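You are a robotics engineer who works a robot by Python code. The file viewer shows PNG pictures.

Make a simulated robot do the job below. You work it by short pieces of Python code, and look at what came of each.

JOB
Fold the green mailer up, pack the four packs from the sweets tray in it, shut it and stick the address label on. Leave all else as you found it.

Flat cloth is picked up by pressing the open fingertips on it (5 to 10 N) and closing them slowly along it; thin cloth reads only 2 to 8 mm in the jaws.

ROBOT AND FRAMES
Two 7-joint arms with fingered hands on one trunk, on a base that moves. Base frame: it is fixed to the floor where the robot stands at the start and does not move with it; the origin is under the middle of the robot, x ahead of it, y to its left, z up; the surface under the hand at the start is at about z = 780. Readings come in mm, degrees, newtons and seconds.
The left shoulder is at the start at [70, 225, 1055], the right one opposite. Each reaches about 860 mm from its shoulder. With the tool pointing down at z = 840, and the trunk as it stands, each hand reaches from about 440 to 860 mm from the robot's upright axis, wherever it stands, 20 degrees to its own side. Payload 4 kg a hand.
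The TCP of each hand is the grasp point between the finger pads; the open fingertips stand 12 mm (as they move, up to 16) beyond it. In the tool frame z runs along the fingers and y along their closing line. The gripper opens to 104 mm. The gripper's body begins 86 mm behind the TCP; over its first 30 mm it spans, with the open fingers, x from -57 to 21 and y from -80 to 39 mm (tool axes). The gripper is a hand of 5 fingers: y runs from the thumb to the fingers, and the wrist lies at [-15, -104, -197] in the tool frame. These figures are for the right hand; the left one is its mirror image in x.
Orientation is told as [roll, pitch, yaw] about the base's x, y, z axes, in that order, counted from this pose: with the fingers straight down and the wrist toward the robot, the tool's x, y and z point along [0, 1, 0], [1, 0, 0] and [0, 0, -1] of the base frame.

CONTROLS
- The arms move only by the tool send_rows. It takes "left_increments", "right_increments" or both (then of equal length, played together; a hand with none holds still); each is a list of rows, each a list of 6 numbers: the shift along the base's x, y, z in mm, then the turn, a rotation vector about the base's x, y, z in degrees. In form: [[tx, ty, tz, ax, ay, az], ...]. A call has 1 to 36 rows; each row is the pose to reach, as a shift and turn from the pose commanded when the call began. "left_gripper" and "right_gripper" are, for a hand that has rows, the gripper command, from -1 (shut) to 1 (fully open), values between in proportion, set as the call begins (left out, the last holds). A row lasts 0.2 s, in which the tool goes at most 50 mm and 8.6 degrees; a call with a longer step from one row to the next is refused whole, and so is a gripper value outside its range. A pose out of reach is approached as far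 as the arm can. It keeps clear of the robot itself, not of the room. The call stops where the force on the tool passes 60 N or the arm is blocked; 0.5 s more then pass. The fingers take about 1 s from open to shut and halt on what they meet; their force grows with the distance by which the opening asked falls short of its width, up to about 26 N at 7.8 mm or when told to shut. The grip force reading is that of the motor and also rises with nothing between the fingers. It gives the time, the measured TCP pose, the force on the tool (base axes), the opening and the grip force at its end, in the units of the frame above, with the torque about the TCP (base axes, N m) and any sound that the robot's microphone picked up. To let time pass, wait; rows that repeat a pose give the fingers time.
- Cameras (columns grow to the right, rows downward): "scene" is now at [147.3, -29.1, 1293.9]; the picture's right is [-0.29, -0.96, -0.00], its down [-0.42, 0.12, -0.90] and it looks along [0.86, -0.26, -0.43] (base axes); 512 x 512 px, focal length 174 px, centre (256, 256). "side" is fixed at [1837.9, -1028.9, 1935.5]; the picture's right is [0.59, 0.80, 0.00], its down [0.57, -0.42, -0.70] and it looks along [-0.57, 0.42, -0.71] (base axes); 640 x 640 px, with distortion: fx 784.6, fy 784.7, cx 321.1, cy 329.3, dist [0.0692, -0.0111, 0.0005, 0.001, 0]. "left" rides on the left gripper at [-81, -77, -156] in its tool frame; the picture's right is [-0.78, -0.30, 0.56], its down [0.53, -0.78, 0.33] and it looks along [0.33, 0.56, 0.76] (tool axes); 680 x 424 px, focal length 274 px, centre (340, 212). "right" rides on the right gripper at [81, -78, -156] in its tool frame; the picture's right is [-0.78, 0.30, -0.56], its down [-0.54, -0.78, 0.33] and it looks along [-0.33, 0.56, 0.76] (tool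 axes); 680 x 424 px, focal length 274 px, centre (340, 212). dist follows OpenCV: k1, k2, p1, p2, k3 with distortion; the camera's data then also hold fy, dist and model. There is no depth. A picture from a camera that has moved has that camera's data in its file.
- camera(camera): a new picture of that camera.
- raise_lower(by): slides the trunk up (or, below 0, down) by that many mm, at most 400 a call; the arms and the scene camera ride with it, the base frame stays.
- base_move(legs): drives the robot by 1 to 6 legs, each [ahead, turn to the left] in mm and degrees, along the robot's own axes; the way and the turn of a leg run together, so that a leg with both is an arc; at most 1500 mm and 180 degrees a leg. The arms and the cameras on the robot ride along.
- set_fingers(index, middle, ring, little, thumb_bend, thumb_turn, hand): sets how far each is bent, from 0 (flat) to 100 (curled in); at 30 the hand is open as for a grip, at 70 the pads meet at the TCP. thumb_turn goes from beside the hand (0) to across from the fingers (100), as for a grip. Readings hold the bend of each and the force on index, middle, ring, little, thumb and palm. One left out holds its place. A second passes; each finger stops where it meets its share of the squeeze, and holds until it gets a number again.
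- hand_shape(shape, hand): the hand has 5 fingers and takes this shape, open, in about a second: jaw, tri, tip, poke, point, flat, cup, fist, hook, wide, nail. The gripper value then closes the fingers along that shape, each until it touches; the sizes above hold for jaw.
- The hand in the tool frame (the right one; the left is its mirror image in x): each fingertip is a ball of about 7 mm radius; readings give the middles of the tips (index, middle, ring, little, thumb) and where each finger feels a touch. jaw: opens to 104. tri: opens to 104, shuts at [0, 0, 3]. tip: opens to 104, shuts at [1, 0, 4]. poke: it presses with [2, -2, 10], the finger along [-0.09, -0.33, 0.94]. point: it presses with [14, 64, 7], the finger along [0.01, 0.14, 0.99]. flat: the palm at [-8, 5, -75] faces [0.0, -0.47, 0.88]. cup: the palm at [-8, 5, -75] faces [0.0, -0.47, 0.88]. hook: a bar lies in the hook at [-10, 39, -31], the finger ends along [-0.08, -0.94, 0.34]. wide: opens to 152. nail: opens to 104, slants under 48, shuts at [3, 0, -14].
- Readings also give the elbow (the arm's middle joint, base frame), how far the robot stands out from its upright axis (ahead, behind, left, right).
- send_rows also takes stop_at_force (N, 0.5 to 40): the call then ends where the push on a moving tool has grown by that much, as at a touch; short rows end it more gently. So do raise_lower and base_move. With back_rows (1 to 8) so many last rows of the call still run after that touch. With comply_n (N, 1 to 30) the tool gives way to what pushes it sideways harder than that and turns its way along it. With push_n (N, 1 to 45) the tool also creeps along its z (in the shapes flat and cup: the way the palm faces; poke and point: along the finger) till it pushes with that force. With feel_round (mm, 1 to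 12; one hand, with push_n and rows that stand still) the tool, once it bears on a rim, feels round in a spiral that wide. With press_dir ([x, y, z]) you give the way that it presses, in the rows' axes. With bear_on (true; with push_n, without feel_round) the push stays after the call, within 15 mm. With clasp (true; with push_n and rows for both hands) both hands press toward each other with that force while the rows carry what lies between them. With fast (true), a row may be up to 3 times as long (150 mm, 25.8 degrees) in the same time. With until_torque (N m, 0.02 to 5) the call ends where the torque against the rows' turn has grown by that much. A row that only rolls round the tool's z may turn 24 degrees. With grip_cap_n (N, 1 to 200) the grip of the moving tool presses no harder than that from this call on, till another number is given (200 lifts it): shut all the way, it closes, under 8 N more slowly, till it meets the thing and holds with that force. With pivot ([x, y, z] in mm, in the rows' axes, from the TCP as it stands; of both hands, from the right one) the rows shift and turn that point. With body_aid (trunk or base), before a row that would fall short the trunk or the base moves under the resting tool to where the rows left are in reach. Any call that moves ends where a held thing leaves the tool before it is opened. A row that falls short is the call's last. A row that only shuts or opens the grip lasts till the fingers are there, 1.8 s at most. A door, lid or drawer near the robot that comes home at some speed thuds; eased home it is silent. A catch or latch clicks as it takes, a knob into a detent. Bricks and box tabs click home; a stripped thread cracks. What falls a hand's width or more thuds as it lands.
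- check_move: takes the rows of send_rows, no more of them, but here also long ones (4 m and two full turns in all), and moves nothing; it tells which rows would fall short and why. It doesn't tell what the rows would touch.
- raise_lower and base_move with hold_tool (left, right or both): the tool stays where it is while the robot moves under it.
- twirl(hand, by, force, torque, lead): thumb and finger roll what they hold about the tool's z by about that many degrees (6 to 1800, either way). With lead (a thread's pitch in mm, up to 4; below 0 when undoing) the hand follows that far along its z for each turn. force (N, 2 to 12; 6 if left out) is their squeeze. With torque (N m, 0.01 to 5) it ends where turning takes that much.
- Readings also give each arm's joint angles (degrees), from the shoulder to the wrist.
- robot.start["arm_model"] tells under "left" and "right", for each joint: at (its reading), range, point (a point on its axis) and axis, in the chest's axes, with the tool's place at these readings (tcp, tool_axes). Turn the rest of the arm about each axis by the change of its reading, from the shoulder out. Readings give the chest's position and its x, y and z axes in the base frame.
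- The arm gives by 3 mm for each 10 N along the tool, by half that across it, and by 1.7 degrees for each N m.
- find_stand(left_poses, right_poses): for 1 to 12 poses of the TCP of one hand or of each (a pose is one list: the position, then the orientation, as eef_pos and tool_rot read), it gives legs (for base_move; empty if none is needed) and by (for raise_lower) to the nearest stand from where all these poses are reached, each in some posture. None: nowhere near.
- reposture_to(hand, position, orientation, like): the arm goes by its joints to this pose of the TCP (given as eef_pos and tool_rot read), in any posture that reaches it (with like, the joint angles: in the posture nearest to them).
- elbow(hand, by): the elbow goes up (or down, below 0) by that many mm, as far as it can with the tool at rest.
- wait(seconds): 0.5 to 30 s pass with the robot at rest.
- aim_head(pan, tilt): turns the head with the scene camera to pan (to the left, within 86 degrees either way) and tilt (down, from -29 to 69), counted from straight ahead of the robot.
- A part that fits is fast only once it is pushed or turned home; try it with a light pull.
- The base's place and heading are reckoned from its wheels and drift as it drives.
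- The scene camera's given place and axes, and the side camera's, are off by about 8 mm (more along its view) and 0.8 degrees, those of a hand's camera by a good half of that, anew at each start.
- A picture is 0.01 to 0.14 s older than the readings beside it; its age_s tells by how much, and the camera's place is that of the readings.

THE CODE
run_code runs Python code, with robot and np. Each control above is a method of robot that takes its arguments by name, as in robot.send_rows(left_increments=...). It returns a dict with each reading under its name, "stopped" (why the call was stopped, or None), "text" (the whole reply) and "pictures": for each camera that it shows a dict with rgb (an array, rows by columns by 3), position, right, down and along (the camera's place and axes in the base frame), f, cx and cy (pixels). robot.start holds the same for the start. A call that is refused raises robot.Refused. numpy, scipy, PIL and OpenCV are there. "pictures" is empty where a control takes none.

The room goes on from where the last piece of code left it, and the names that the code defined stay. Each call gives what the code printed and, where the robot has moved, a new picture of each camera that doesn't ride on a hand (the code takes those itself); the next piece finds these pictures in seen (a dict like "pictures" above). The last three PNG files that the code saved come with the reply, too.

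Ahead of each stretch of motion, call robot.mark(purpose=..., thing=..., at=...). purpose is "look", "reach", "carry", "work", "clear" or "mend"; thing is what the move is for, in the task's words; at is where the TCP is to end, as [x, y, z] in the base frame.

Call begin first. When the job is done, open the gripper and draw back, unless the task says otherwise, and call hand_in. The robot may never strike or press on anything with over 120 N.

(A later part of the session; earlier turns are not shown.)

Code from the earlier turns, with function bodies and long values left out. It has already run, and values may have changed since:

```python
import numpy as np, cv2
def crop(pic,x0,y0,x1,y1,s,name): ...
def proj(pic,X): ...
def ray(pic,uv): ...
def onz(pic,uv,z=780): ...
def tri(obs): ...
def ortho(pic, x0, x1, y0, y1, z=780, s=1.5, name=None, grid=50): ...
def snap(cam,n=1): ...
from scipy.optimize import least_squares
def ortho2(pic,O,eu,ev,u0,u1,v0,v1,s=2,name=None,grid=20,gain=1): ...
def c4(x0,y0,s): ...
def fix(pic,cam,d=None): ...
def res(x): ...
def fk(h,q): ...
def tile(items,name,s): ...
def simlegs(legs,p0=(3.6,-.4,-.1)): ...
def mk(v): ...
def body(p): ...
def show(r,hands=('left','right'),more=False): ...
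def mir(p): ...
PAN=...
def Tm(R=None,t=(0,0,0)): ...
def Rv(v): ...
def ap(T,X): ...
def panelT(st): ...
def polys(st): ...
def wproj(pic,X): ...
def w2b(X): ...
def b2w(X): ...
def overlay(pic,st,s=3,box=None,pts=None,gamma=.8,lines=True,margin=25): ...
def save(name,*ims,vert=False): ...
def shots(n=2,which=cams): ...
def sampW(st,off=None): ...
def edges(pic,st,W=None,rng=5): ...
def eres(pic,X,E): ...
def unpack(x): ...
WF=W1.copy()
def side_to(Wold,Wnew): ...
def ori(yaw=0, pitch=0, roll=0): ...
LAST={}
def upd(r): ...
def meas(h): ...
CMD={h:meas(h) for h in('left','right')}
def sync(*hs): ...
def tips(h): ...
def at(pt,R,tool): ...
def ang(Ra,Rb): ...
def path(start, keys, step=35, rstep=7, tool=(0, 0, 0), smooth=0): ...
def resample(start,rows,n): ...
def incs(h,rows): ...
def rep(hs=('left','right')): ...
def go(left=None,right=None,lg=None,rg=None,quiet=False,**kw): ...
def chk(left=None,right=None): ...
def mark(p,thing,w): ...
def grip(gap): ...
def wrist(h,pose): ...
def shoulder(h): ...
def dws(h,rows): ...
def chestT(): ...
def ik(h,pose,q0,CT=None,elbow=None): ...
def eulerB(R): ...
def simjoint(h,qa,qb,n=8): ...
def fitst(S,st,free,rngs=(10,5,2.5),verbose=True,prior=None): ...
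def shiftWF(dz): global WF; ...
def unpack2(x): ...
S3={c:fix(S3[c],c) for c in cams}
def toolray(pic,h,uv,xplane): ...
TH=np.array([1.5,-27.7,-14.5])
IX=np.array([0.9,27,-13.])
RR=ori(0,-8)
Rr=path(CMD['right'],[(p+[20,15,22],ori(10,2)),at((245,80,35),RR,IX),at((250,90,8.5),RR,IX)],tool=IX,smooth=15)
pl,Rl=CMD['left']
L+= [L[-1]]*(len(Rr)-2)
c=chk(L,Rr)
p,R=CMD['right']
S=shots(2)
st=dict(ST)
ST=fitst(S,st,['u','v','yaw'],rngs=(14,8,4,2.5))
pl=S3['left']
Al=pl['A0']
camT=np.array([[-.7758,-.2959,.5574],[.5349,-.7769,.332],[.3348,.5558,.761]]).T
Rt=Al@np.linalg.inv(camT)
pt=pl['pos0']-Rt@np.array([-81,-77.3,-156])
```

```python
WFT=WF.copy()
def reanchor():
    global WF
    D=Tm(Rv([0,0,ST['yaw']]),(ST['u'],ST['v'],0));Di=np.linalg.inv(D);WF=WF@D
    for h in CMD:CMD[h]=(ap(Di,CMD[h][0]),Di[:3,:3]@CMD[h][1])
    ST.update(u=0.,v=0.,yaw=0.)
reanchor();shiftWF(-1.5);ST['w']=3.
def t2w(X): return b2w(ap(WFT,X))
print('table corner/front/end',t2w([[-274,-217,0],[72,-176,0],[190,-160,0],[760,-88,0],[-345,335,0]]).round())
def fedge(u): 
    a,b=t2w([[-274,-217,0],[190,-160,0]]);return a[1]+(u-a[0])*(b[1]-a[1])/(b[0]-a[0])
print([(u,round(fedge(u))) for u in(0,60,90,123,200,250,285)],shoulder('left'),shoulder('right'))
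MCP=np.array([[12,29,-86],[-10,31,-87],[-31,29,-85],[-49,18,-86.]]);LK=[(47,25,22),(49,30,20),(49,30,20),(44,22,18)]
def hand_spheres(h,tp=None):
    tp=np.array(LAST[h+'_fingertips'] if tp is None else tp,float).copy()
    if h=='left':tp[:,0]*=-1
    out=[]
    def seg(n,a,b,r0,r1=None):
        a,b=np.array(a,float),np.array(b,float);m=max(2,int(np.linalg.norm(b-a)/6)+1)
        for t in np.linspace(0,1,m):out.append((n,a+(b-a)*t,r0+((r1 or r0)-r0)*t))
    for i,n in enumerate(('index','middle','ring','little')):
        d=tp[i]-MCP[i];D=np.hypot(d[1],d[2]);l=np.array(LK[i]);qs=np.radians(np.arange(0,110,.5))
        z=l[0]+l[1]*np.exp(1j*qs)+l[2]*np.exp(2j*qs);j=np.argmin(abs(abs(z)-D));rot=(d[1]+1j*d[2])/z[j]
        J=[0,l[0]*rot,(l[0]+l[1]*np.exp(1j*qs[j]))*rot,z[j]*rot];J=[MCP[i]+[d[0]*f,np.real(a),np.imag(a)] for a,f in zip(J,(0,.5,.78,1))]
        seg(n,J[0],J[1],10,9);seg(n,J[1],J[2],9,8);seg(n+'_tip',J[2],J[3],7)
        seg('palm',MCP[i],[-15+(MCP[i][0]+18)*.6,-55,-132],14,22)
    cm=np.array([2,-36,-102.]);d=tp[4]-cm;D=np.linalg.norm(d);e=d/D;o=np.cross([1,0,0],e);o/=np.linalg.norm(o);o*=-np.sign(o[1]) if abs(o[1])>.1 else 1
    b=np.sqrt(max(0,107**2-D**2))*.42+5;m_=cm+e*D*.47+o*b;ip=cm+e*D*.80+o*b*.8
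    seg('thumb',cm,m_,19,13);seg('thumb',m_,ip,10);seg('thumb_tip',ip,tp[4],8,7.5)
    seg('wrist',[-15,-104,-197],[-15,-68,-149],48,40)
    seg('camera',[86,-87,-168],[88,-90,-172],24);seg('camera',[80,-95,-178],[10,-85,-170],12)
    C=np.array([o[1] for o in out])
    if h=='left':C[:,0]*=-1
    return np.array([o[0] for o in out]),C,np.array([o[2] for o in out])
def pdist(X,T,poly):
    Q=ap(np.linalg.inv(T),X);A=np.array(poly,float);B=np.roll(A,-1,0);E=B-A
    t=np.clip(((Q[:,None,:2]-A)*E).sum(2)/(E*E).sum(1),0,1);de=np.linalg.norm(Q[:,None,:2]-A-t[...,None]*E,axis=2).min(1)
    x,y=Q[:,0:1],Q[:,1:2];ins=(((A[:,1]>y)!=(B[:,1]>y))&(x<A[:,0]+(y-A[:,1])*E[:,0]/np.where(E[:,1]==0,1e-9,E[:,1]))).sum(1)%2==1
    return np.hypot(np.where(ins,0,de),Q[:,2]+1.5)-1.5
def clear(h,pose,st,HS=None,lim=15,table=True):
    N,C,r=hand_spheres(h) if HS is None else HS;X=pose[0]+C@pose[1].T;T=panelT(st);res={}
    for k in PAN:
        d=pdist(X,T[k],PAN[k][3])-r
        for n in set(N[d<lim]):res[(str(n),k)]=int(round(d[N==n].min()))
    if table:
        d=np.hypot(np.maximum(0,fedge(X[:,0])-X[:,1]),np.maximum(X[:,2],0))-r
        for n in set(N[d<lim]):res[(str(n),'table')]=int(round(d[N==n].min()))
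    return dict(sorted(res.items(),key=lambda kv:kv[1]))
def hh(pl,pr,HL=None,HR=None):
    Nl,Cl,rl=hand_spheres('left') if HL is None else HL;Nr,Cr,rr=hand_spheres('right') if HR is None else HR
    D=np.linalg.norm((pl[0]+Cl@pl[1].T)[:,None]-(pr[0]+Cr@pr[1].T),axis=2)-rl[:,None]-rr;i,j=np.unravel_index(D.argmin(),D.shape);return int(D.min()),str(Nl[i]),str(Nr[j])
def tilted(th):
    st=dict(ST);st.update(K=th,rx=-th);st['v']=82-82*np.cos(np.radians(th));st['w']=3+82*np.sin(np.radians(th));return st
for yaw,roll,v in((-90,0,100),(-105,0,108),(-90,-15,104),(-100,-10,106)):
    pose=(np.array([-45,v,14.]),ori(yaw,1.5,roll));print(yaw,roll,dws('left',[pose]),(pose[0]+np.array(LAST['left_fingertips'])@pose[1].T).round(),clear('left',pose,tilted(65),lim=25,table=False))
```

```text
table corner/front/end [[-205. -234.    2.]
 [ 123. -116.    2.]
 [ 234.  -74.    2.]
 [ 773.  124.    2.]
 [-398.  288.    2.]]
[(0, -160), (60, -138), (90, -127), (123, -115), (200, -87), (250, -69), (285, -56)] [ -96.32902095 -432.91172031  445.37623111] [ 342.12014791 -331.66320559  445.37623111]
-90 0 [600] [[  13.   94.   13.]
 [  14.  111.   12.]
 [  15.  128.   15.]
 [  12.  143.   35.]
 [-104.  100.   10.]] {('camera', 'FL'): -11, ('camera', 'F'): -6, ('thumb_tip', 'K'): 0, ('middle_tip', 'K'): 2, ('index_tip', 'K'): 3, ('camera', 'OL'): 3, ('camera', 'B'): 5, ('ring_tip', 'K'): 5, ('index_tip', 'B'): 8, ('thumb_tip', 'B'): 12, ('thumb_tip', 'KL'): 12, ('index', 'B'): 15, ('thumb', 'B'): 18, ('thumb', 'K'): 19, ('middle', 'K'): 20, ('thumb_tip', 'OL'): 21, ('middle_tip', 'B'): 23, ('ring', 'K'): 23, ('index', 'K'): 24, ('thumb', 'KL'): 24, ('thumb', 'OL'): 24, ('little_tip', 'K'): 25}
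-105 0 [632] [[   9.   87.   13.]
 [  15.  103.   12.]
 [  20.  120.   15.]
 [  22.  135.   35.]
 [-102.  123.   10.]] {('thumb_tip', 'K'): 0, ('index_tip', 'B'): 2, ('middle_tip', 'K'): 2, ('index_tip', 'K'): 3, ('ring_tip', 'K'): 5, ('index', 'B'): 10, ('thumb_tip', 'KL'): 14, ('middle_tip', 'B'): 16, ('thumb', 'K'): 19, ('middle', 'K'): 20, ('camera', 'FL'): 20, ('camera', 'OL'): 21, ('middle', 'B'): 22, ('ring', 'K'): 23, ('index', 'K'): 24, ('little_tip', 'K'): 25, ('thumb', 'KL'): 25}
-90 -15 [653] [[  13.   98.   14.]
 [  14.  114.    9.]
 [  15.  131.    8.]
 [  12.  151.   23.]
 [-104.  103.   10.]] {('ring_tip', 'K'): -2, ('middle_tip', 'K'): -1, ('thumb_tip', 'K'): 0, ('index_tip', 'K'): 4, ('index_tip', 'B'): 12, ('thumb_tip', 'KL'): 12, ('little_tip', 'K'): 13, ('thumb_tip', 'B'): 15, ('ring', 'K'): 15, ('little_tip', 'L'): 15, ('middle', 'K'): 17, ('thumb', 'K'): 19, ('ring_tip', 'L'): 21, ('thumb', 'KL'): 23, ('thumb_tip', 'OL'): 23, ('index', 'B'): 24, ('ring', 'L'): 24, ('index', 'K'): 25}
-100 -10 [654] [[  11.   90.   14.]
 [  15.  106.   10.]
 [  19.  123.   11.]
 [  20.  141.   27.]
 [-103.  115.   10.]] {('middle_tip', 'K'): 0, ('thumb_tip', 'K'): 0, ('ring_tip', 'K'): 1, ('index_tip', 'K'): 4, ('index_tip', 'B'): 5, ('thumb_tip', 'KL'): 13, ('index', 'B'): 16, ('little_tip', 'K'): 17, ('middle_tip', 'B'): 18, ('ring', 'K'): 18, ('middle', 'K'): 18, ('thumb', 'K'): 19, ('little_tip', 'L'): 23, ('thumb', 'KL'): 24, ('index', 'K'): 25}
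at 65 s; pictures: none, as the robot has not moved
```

```python
MID_L=np.array([10.5,58.8,3.8])
for yaw,pit,roll in((-95,-25,0),(-100,-30,0),(-100,-35,-5),(-105,-30,0)):
    pose=at((5,116,10),ori(yaw,pit,roll),MID_L);print(yaw,pit,roll,dws('left',[pose]),(pose[0]+np.array(LAST['left_fingertips'])@pose[1].T).round().tolist())
    for th in(65,78):print('   ',th,clear('left',pose,tilted(th),lim=18,table=False))
PL=at((5,116,10),ori(-100,-30),MID_L)
RR=ori(5,27)
def arcK(th,r=229,off=12): # thumb ball under the front wall, turning about the back crease
    a=np.radians(th);return np.array([98,82-r*np.cos(a)-off*np.sin(a),3+r*np.sin(a)-off*np.cos(a)])
for th in(0,20,40,60,75):
    pose=at(arcK(th,off=11),RR,TH);print(th,arcK(th).round(),dws('right',[pose]),clear('right',pose,tilted(th)),hh(PL,pose))
```

```text
-95 -25 0 [590] [[3.0, 100.0, 11.0], [5.0, 116.0, 10.0], [9.0, 133.0, 13.0], [17.0, 148.0, 31.0], [-102.0, 115.0, 61.0]]
    65 {('middle_tip', 'K'): 0, ('index_tip', 'K'): 1, ('ring_tip', 'K'): 3, ('index_tip', 'B'): 13, ('middle', 'K'): 15, ('ring', 'K'): 16}
    78 {('camera', 'F'): -18, ('middle_tip', 'K'): 0, ('index_tip', 'K'): 1, ('ring_tip', 'K'): 3, ('index_tip', 'B'): 12, ('index', 'B'): 14, ('middle', 'K'): 15, ('ring', 'K'): 16, ('palm', 'B'): 17}
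-100 -30 0 [592] [[2.0, 100.0, 11.0], [5.0, 116.0, 10.0], [11.0, 133.0, 13.0], [21.0, 146.0, 30.0], [-97.0, 123.0, 70.0]]
    65 {('middle_tip', 'K'): 0, ('index_tip', 'K'): 1, ('ring_tip', 'K'): 3, ('index_tip', 'B'): 13, ('ring', 'K'): 14, ('middle', 'K'): 14, ('index', 'B'): 18}
    78 {('camera', 'F'): -22, ('middle_tip', 'K'): 0, ('index_tip', 'K'): 1, ('ring_tip', 'K'): 3, ('index_tip', 'B'): 12, ('index', 'B'): 13, ('ring', 'K'): 14, ('middle', 'K'): 14, ('palm', 'B'): 15}
-100 -35 -5 [612] [[2.0, 100.0, 13.0], [5.0, 116.0, 10.0], [11.0, 133.0, 11.0], [23.0, 148.0, 27.0], [-90.0, 128.0, 79.0]]
    65 {('middle_tip', 'K'): 0, ('ring_tip', 'K'): 1, ('index_tip', 'K'): 3, ('ring', 'K'): 11, ('middle', 'K'): 13, ('index_tip', 'B'): 14, ('little_tip', 'K'): 17}
    78 {('camera', 'F'): -11, ('middle_tip', 'K'): 0, ('ring_tip', 'K'): 1, ('index_tip', 'K'): 3, ('ring', 'K'): 11, ('index_tip', 'B'): 13, ('middle', 'K'): 13, ('index', 'B'): 14, ('little_tip', 'K'): 17}
-105 -30 0 [595] [[1.0, 100.0, 11.0], [5.0, 116.0, 10.0], [12.0, 132.0, 13.0], [24.0, 145.0, 30.0], [-96.0, 132.0, 70.0]]
    65 {('middle_tip', 'K'): 0, ('index_tip', 'K'): 1, ('ring_tip', 'K'): 3, ('index_tip', 'B'): 13, ('ring', 'K'): 14, ('middle', 'K'): 14, ('index', 'B'): 17}
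    78 {('camera', 'F'): -25, ('middle_tip', 'K'): 0, ('index_tip', 'K'): 1, ('ring_tip', 'K'): 3, ('index', 'B'): 12, ('index_tip', 'B'): 13, ('palm', 'B'): 14, ('ring', 'K'): 14, ('middle', 'K'): 14}
0 [  98. -147.   -9.] [391] {('thumb_tip', 'F'): -1, ('index_tip', 'F'): 6, ('thumb', 'F'): 9, ('index_tip', 'table'): 9, ('ring', 'F'): 10, ('middle', 'F'): 10, ('ring', 'FR'): 10, ('middle_tip', 'F'): 11, ('ring_tip', 'F'): 11, ('ring_tip', 'FR'): 11, ('index_tip', 'B'): 13, ('middle', 'table'): 13, ('middle_tip', 'table'): 14} (174, 'palm', 'index')
20 [  98. -137.   70.] [330] {('thumb_tip', 'F'): 0, ('ring', 'F'): 13, ('ring', 'FR'): 13, ('thumb', 'F'): 14, ('ring_tip', 'F'): 14, ('ring_tip', 'FR'): 14} (157, 'palm', 'index')
40 [  98. -101.  141.] [289] {('thumb_tip', 'F'): 0, ('ring', 'F'): 12, ('ring', 'FR'): 12, ('ring_tip', 'F'): 13, ('ring_tip', 'FR'): 13, ('little', 'FR'): 14, ('little_tip', 'FR'): 15} (124, 'camera', 'index')
60 [ 98. -43. 195.] [284] {('thumb_tip', 'F'): 0, ('ring', 'F'): 9, ('ring_tip', 'F'): 10, ('ring', 'FR'): 10, ('ring_tip', 'FR'): 11, ('little', 'FR'): 13, ('little_tip', 'FR'): 14} (108, 'wrist', 'index')
75 [ 98.  11. 221.] [305] {('thumb_tip', 'F'): 1, ('ring', 'F'): 8, ('ring_tip', 'F'): 9, ('ring', 'FR'): 10, ('ring_tip', 'FR'): 11, ('middle', 'F'): 13, ('middle_tip', 'F'): 14, ('little', 'FR'): 14} (78, 'wrist', 'index')
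at 65 s; pictures: none, as the robot has not moved
```

```python
RLp=ori(-97,-30);RR=ori(5,31)
PL=at((5,114,14),RLp,MID_L)
L=path(CMD['left'],[at((5,70,40),ori(-92,-18),MID_L),at((5,112,30),RLp,MID_L),PL],tool=MID_L,smooth=15)
p,R=CMD['right']
Rr=path(CMD['right'],[(p+[-10,-5,35],R),at((120,-165,45),ori(8,24),TH),at((98,-180,25),RR,TH),at((98,-178,-12),RR,TH)],tool=TH,smooth=18)
print([min(list(clear('right',q,ST).values())+[15]) for q in Rr],[min(list(clear('left',q,ST).values())+[15]) for q in L])
c=chk(L,Rr)
if 'every row' in c['text']:
    mark('reach','green mailer',Rr[-1][0])
    go(L,Rr)
    S=shots(1);ST=fitst(S,ST,['u','v','yaw'])
    save('a.png',overlay(S['left'],ST,1.5,[0,0,680,424]),overlay(S['right'],ST,1.5,[0,0,680,424]),vert=True)
    print(tips('left').round(1),tips('right').round(1))
```

```text
[15, 15, 15, 15, 15, 15, 15, 15, 15, 5] [12, 15, 15, 15, 15, 15, 4]
check: every row is in reach
left fingertips at the last pose, as now bent (base frame): [[735.0, -400.0, 796.0], [747.0, -388.0, 795.0], [760.0, -377.0, 798.0], [775.0, -370.0, 815.0], [664.0, -328.0, 855.0]]
right fingertips at the last pose, as now bent (base frame): [[681.0, -641.0, 796.0], [668.0, -684.0, 809.0], [679.0, -698.0, 814.0], [686.0, -707.0, 819.0], [658.0, -683.0, 769.0]]
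t 68.5 stopped: None
  ! left joints allow a turn about the tool's z of: [30.0, -170.0]
  ! right joints allow a turn about the tool's z of: [80.0, -200.0]
  left tcp [-46.7 109.6  47.2] err [-1.8  0.   0.5] 0.2 F [ 0.1 -0.5  0. ] gap 98.5 fing [0.0, 0.0, 0.0, 0.0, 0.1, 0.0] q [72, 8, -89, 55, 83, -75, -64]
  right tcp [  95.  -147.3   -7.4] err [-1.8 -0.5  2.7] 0.6 F [-1.2 -0.4  0.1] gap 41.2 fing [0.0, 0.1, 0.0, 0.0, 0.0, 0.0] q [9, 21, -92, 110, -58, -99, 94]
{'side': 123, 'scene': 163, 'left': 43, 'right': 72} med 0.41 {'u': (-0.6, 0.3), 'v': (-0.9, 0.2), 'yaw': (-0.4, 0.1)}
[[  1.1  97.7  16.2]
 [  3.5 114.2  14.3]
 [  8.3 131.   17.2]
 [ 17.9 145.1  35.1]
 [-98.6 115.8  74.5]] [[  92.1 -131.2   17.9]
 [ 106.6 -174.2   31.3]
 [ 122.1 -178.5   37.1]
 [ 133.7 -182.3   41.2]
 [  96.4 -178.9   -8.4]]
at 69 s; pictures: scene, side, a.png
```

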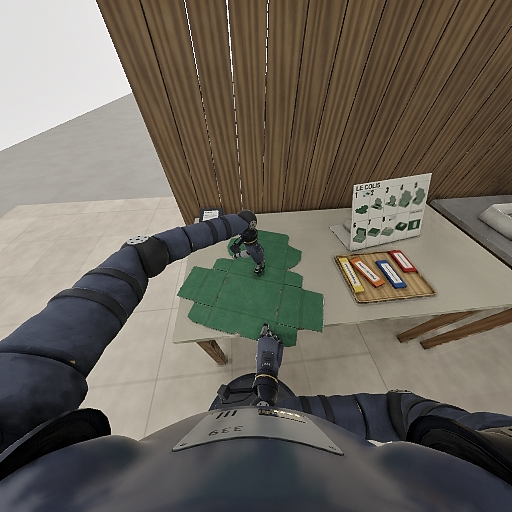

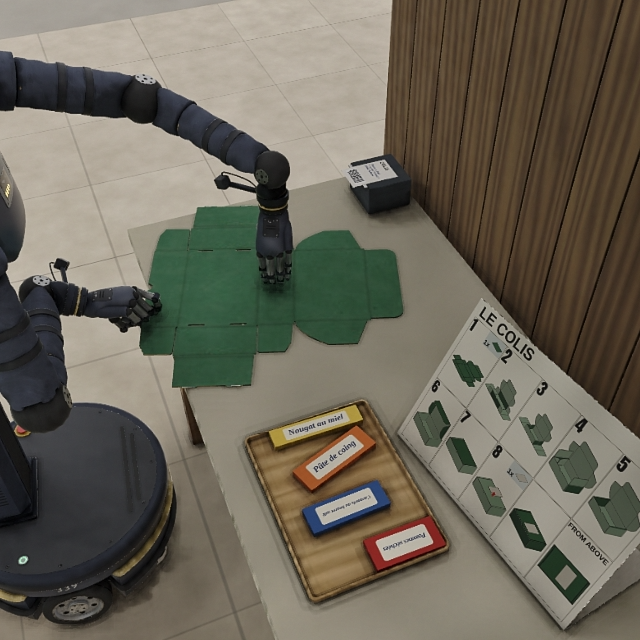

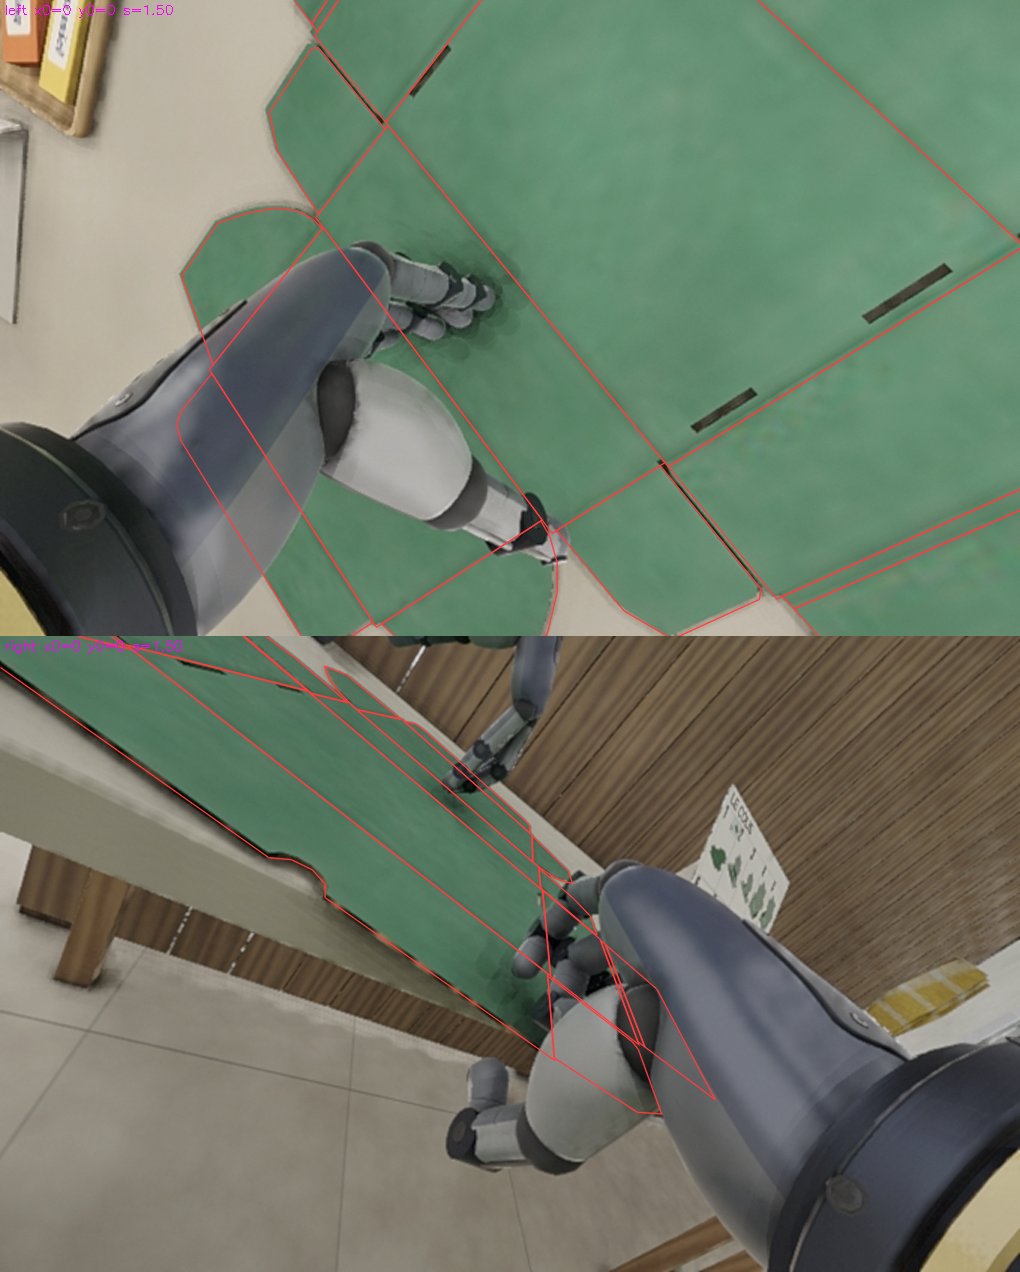

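```python
DOWN=[0,0,-1]
mark('work','back wall of the green mailer',at((5,114,10),RLp,MID_L)[0])
go([CMD['left']]*5,push_n=12,bear_on=True,press_dir=DOWN);print(tips('left').round(1),tips('right').round(1),meas('right')[0]-CMD['right'][0])
if LAST['left_contact_force'][2]>7:
    ks=[at((98,-170,-14),RR,TH),at((98,-147,-14),RR,TH)]+[at(arcK(t,off=11),RR,TH) for t in(2,5,10,15,20)]
    rows=path(CMD['right'],ks,tool=TH,step=12,smooth=3)
    mark('work','back wall of the green mailer',at(arcK(62,off=11),RR,TH)[0])
    go(right=rows);print(tips('right')[4].round(1))
    S=shots(1);st=tilted(20)
    save('a.png',overlay(S['scene'],st,800),overlay(S['side'],st,800));save('b.png',overlay(S['right'],st,1.5,[0,0,680,424]))
```

```text
t 70.0 stopped: None
  ! left_mean force: [0.39, -0.71, 7.08]
  ! left_touch: [-, [8.8, 57.2, 11.8], -, -, -]
  ! right_mean force: [-0.09, -0.35, -0.03]
  ! left joints allow a turn about the tool's z of: [30.0, -170.0]
  left tcp [-43.7 111.1  40.4] err [0. 0. 0.] 0.0 F [ 0.9  0.3 11.8] gap 97.1 fing [0.0, 12.0, 0.0, 0.0, 0.0, 0.0] q [71, 8, -89, 53, 83, -74, -65]
[[  4.6  99.2   9.9]
 [  4.5 116.3   9.5]
 [ 11.8 132.4  11.2]
 [ 21.3 146.5  29.3]
 [-95.9 117.3  67. ]] [[  92.7 -132.1   17.5]
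 [ 107.1 -175.    30.7]
 [ 122.7 -179.4   36.6]
 [ 134.3 -183.2   40.6]
 [  97.  -179.7   -8.9]] [-1.20959457 -1.36586581  2.2386023 ]
t 72.7 stopped: None
  ! left_touch: [-, [8.1, 61.2, 11.7], -, -, -]
  ! right_touch: [-, -, -, -, [1.1, -22.8, -18.6]]
  ! right joints allow a turn about the tool's z of: [70.0, -260.0]
  right tcp [  97.7 -105.3   72.3] err [ 0.9  0.4 -0.5] 0.5 F [-0.  -0.5 -2.1] gap 41.2 fing [0.1, 0.0, 0.0, 0.1, 1.6, 0.0] q [12, 22, -84, 124, -55, -100, 80]
[  99.2 -137.2   71.7]
at 73 s; pictures: scene, side, a.png, b.png
```

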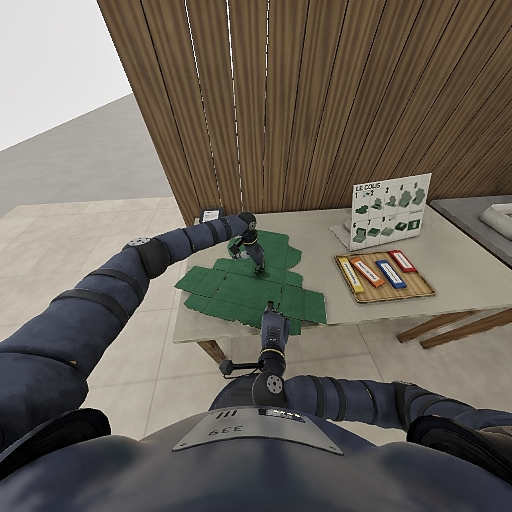

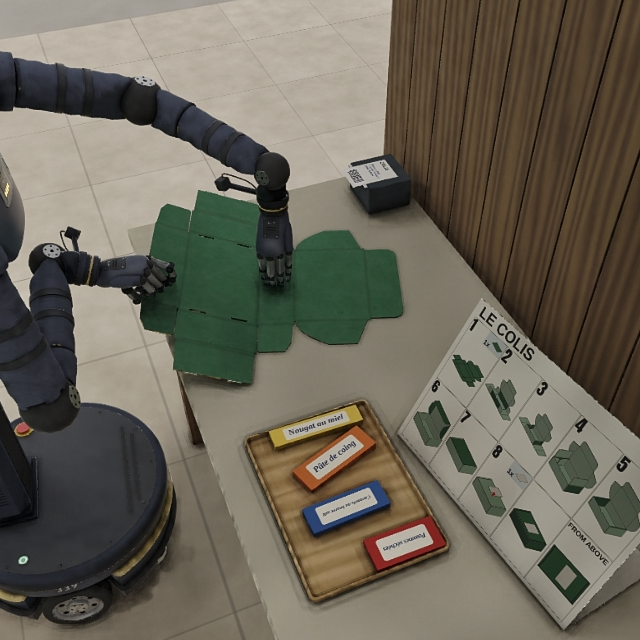

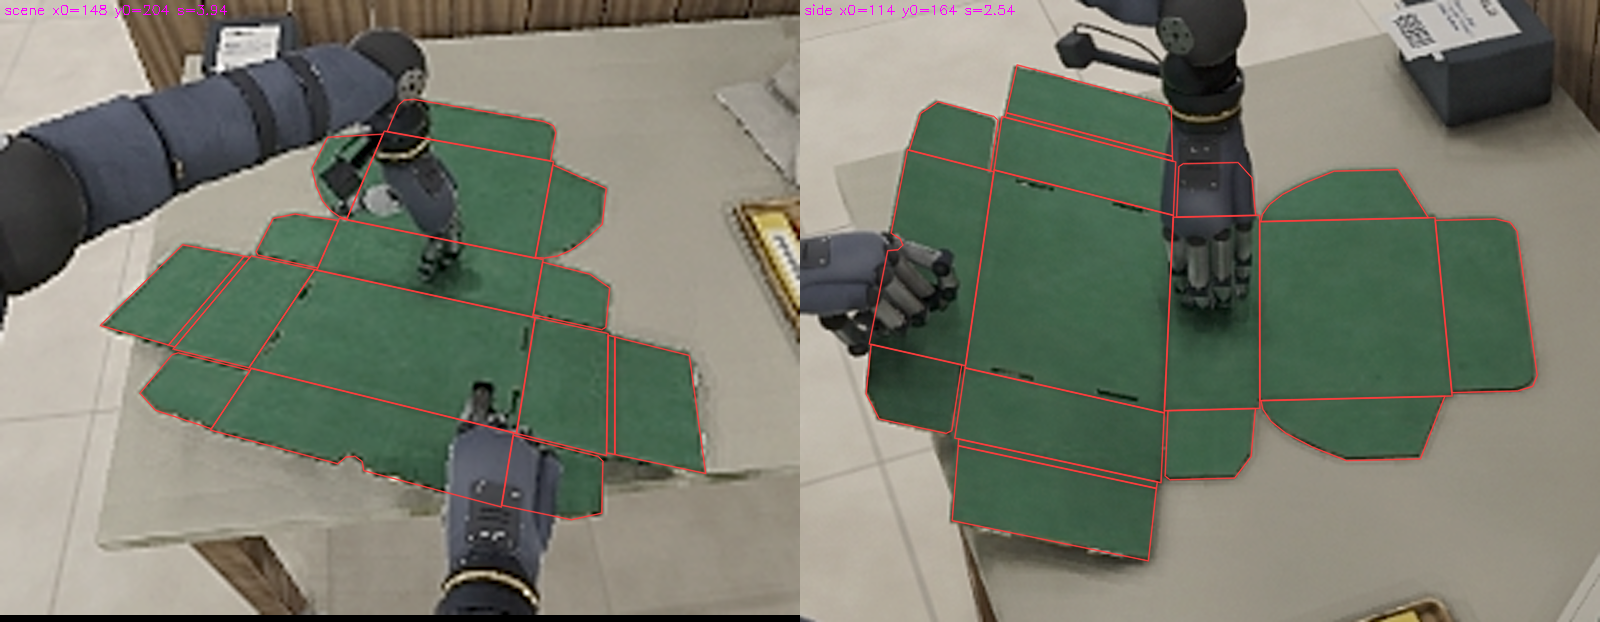

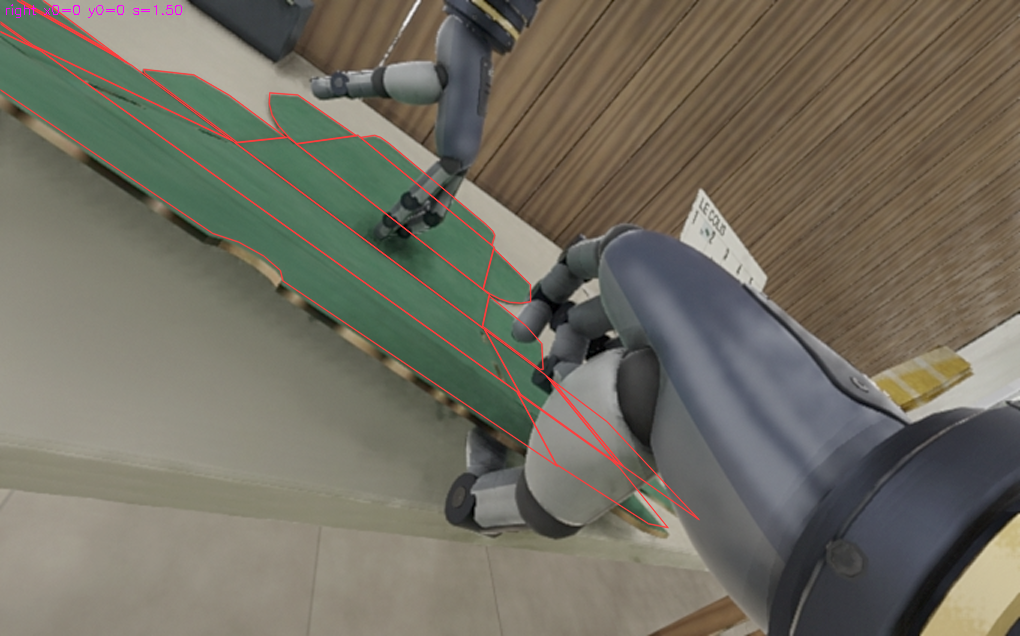

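```python
def fittilt(S,th,free=('F',)):
    best=None
    st=tilted(th);x=np.r_[th,[ST[k] for k in free]]
    for rng in(10,5,2.5):
        st=tilted(x[0]);st.update(zip(free,x[1:]));EE={c:edges(p,st,None,rng) for c,p in S.items()}
        def f(x):
            s2=tilted(x[0]);s2.update(zip(free,x[1:]));X=w2b(sampW(s2));return np.concatenate([eres(S[c],X,EE[c])/(.7 if c in('side','scene') else 1.5) for c in S])
        s=least_squares(f,x,loss='cauchy');x=s.x
    print({c:len(E) for c,E in EE.items()},np.median(abs(s.fun)).round(2),x.round(1));st=tilted(x[0]);st.update(zip(free,x[1:]));return st
st=fittilt({c:S[c] for c in('side','scene')},20,('F','OR','OL'))
ks=[at(arcK(t,off=11),ori(5,31-(t-20)*.4),TH) for t in range(25,63,4)]+[at(arcK(62,off=11),ori(5,14),TH)]
rows=path(CMD['right'],ks,tool=TH,step=20)
print(dws('right',rows),clear('right',rows[-1],tilted(62)),clear('left',meas('left'),tilted(62)))
c=chk(right=rows)
if 'every row' in c['text']:
    go(right=rows);print(tips('right')[4].round(1))
    S=shots(1);st=fittilt({c:S[c] for c in('side','scene')},62)
    save('a.png',overlay(S['scene'],st,800),overlay(S['side'],st,800))
```

```text
{'side': 104, 'scene': 143} 0.35 [19.   3.3  0.8  0.1]
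[322 309 298 290 285 283 284 289 297] {('thumb_tip', 'F'): 0, ('ring', 'F'): 12, ('ring', 'FR'): 12, ('ring_tip', 'F'): 13, ('ring_tip', 'FR'): 13, ('little', 'FR'): 14} {('middle_tip', 'K'): 0, ('index_tip', 'K'): 2, ('ring_tip', 'K'): 3, ('middle_tip', 'table'): 3, ('index_tip', 'table'): 5, ('ring_tip', 'table'): 6, ('index_tip', 'B'): 12}
check: every row is in reach
right fingertips at the last pose, as now bent (base frame): [[765.0, -519.0, 993.0], [755.0, -557.0, 1018.0], [767.0, -569.0, 1025.0], [775.0, -576.0, 1031.0], [738.0, -565.0, 981.0]]
t 75.6 stopped: None
  ! left_touch: [-, [6.7, 61.9, 10.8], -, -, -]
  ! right_touch: [-, -, -, -, [4.6, -21.8, -17.3]]
  ! right joints allow a turn about the tool's z of: [20.0, -280.0]
  right tcp [ 96.1  -3.6 194.4] err [-0.8  1.2  1.7] 0.0 F [-0.3 -1.1 -0.4] gap 41.3 fing [0.1, 0.0, 0.0, 0.0, 1.3, 0.0] q [22, 9, -47, 132, -21, -110, 45]
[ 94.9 -34.8 202.2]
{'side': 77, 'scene': 66} 0.46 [60.3  5.3]
at 76 s; pictures: scene, side, a.png
```

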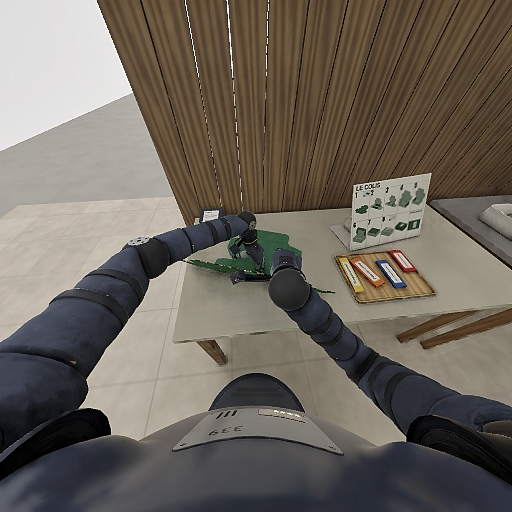

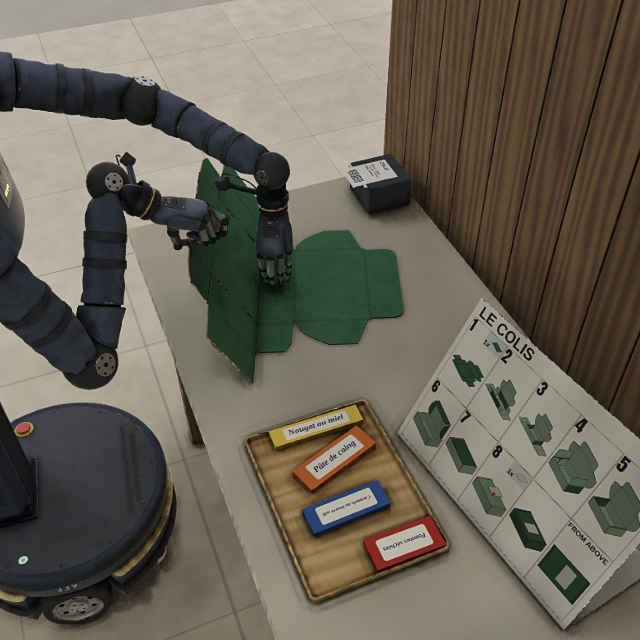

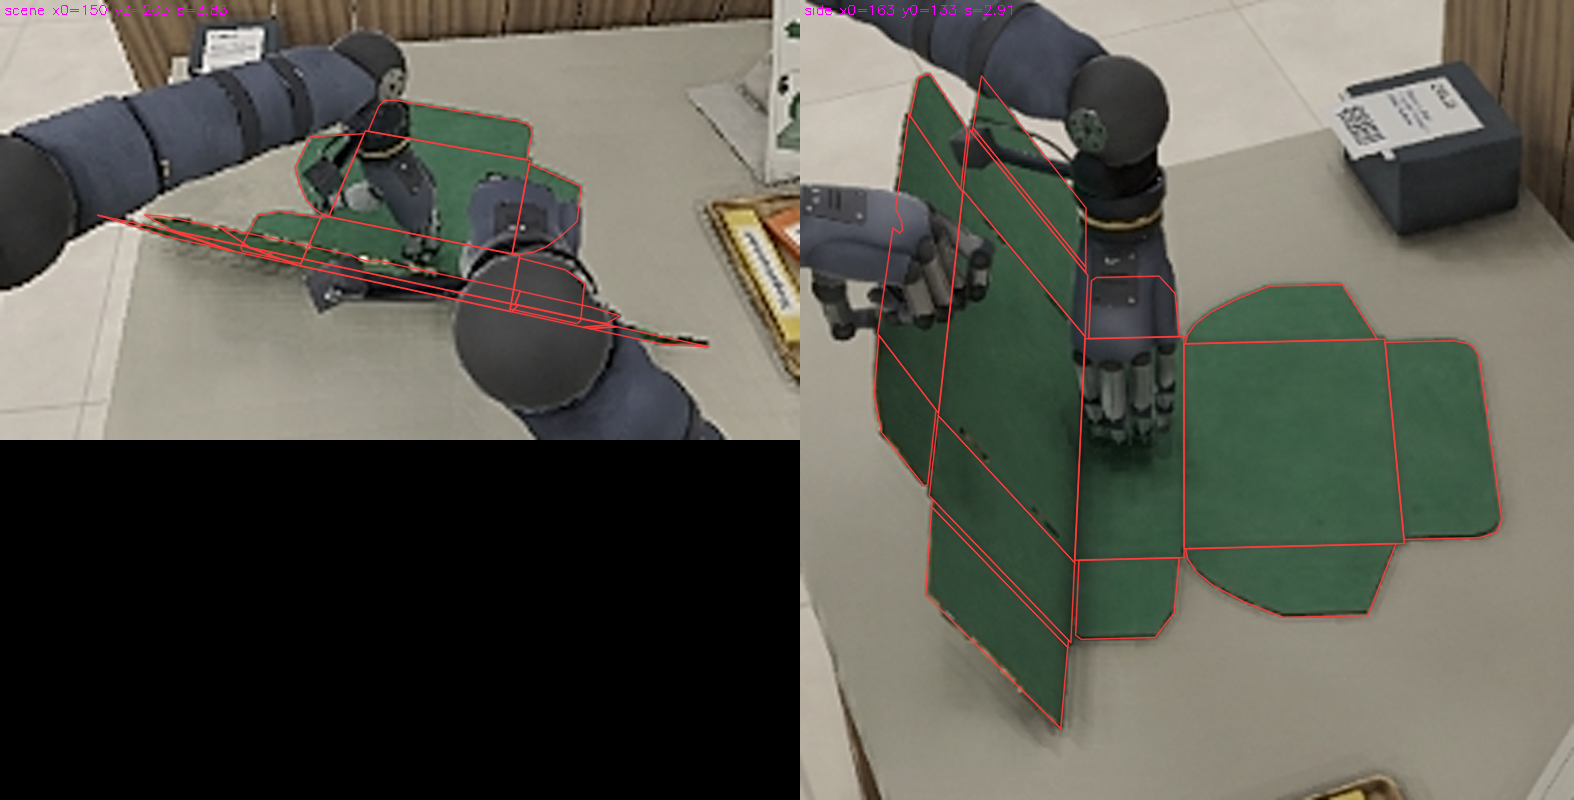

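```python
mark('work','back wall of the green mailer',at(arcK(0,off=13),ori(5,31),TH)[0])
pl,Rl=CMD['left'];L=path(CMD['left'],[(pl+[0,-4,80],Rl)],step=20)
def rk(t): return at(arcK(t,off=11),ori(5,min(31,31-(t-20)*.4)),TH)
Rr=path(CMD['right'],[rk(t) for t in(58,54,50,46,42)],tool=TH,step=20)
go(L,Rr);sync('left')
S=shots(2);st=fittilt({c:S[c] for c in('side','scene')},47)
save('a.png',overlay(S['scene'],st,800),overlay(S['side'],st,800));save('b.png',overlay(S['right'],st,1.5,[0,0,680,424]))
```

```text
t 77.7 stopped: None
  ! left joints allow a turn about the tool's z of: [40.0, -190.0]
  ! right joints allow a turn about the tool's z of: [40.0, -330.0]
  left tcp [-46.9 106.5 118.6] err [-3.3 -0.6 -1.8] 1.0 F [ 0.3 -0.3  0.4] gap 98.8 fing [0.1, 0.0, 0.1, 0.0, 0.0, 0.0] q [77, 12, -86, 63, 84, -82, -59]
  right tcp [ 97.3 -65.5 145.7] err [ 0.5 -1.1  0.6] 0.1 F [0.5 0.3 0.3] gap 41.3 fing [0.0, 0.0, 0.0, 0.0, 0.1, 0.1] q [8, 14, -62, 135, -42, -100, 55]
{'side': 8, 'scene': 23} 1.2 [31.1 41.7]
at 78 s; pictures: scene, side, a.png, b.png
```

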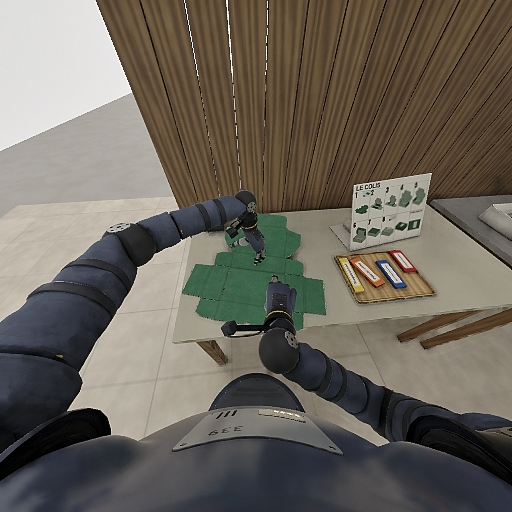

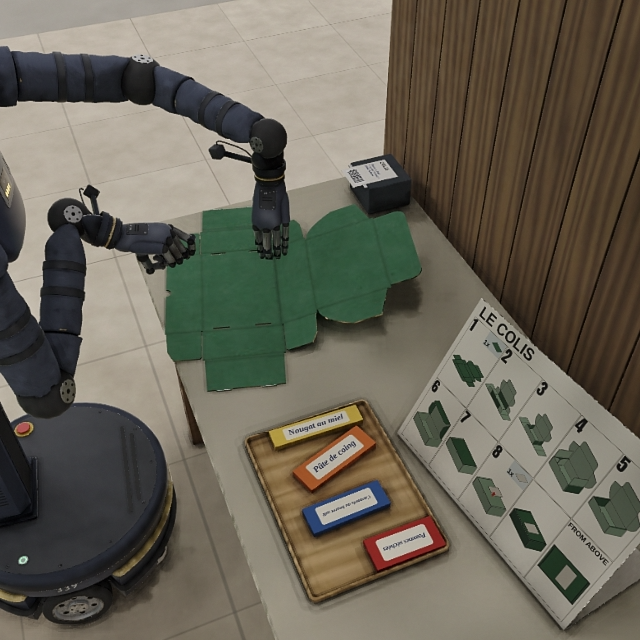

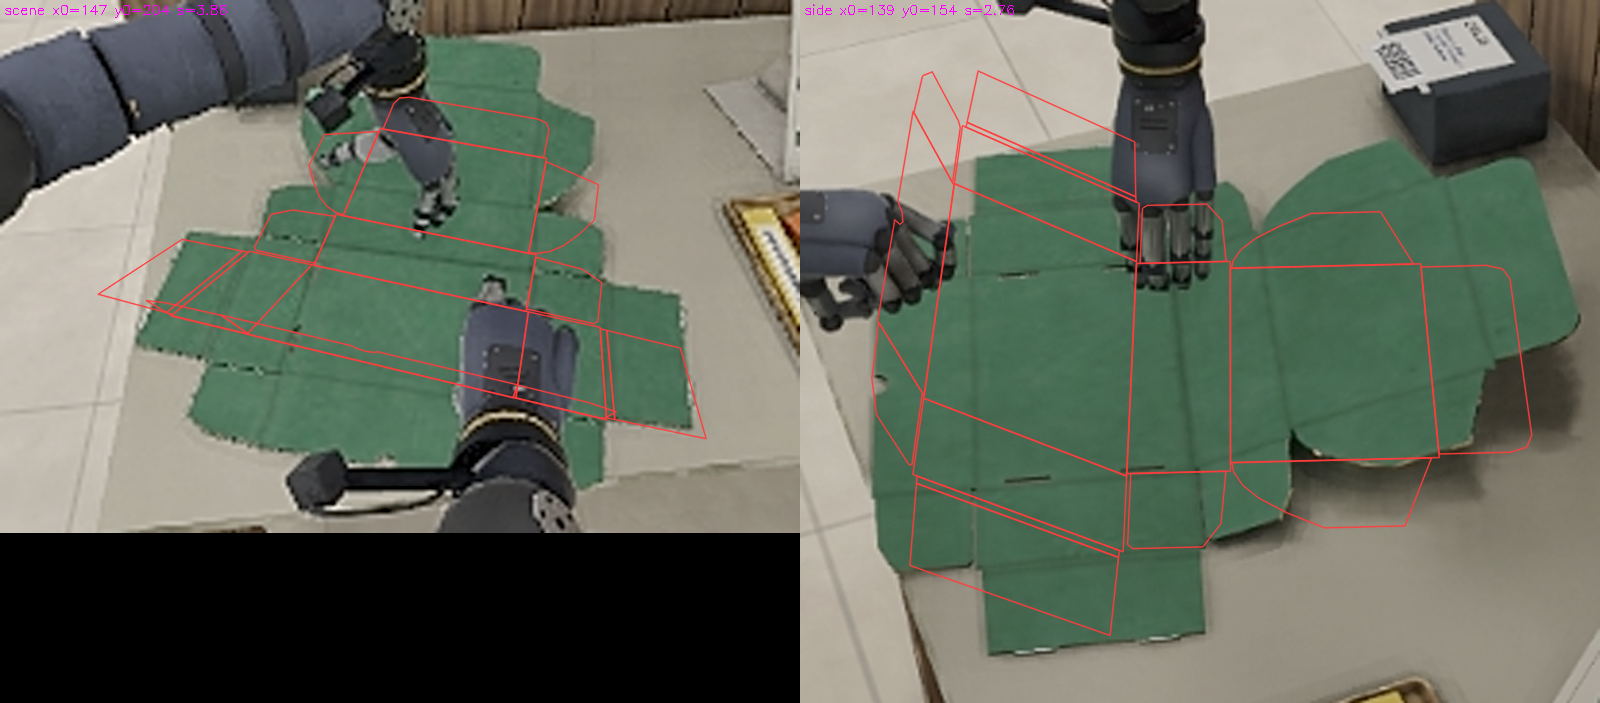

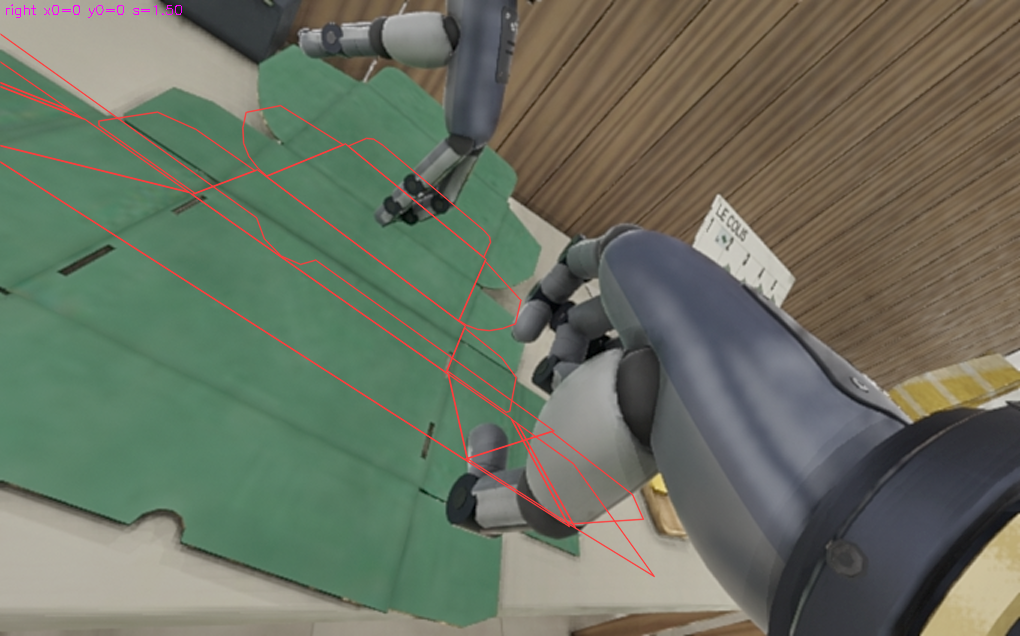

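```python
def sc(c,a,b): return {'scene':(147+a/3.86,204+b/3.86),'side':(139+(a-800)/2.76,154+b/2.76)}[c]
for n,c,ab in(('ILF','side',(975,157)),('IRF','side',(988,655)),('IRB','side',(1205,632)),('ILF','scene',(137,345)),('ILB','scene',(187,233)),('IRF','scene',(692,428)),('IRB','scene',(680,295))):
    print(n,b2w(onz(S[c],sc(c,*ab),WF[2,3]+3)).round())
st=dict(ST);st.update(u=0,v=35,yaw=7,K=24,L=-3)
st=fitst(S,st,['u','v','yaw','K'],rngs=(16,10,6,3))
ST=fitst(S,st,['u','v','yaw','K','L','F','T','DR','DL'],rngs=(5,3))
save('a.png',overlay(S['scene'],ST,800),overlay(S['side'],ST,800));save('b.png',overlay(S['right'],ST,1.5,[0,0,680,424]),overlay(S['left'],ST,1.5,[0,0,680,424]),vert=True)
```

```text
ILF [-274.  -62.    3.]
IRF [297. -10.   3.]
IRB [282. 140.   3.]
ILF [-268.  -59.    3.]
ILB [-285.   90.    3.]
IRF [299. -10.   3.]
IRB [287. 142.   3.]
{'side': 73, 'scene': 119, 'left': 68, 'right': 72} med 0.44 {'u': (7.0, 0.3), 'v': (40.2, 0.2), 'yaw': (4.9, 0.1), 'K': (19.5, 0.2)}
{'side': 72, 'scene': 119, 'left': 70, 'right': 72} med 0.4 {'u': (7.2, 0.3), 'v': (40.2, 0.2), 'yaw': (4.9, 0.1), 'K': (19.2, 0.8), 'L': (-2.6, 1.2), 'F': (0.0, 0.5), 'T': (0.7, 3.9), 'DR': (-0.6, 1.5), 'DL': (0.9, 1.2)}
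at 78 s; pictures: a.png, b.png
```

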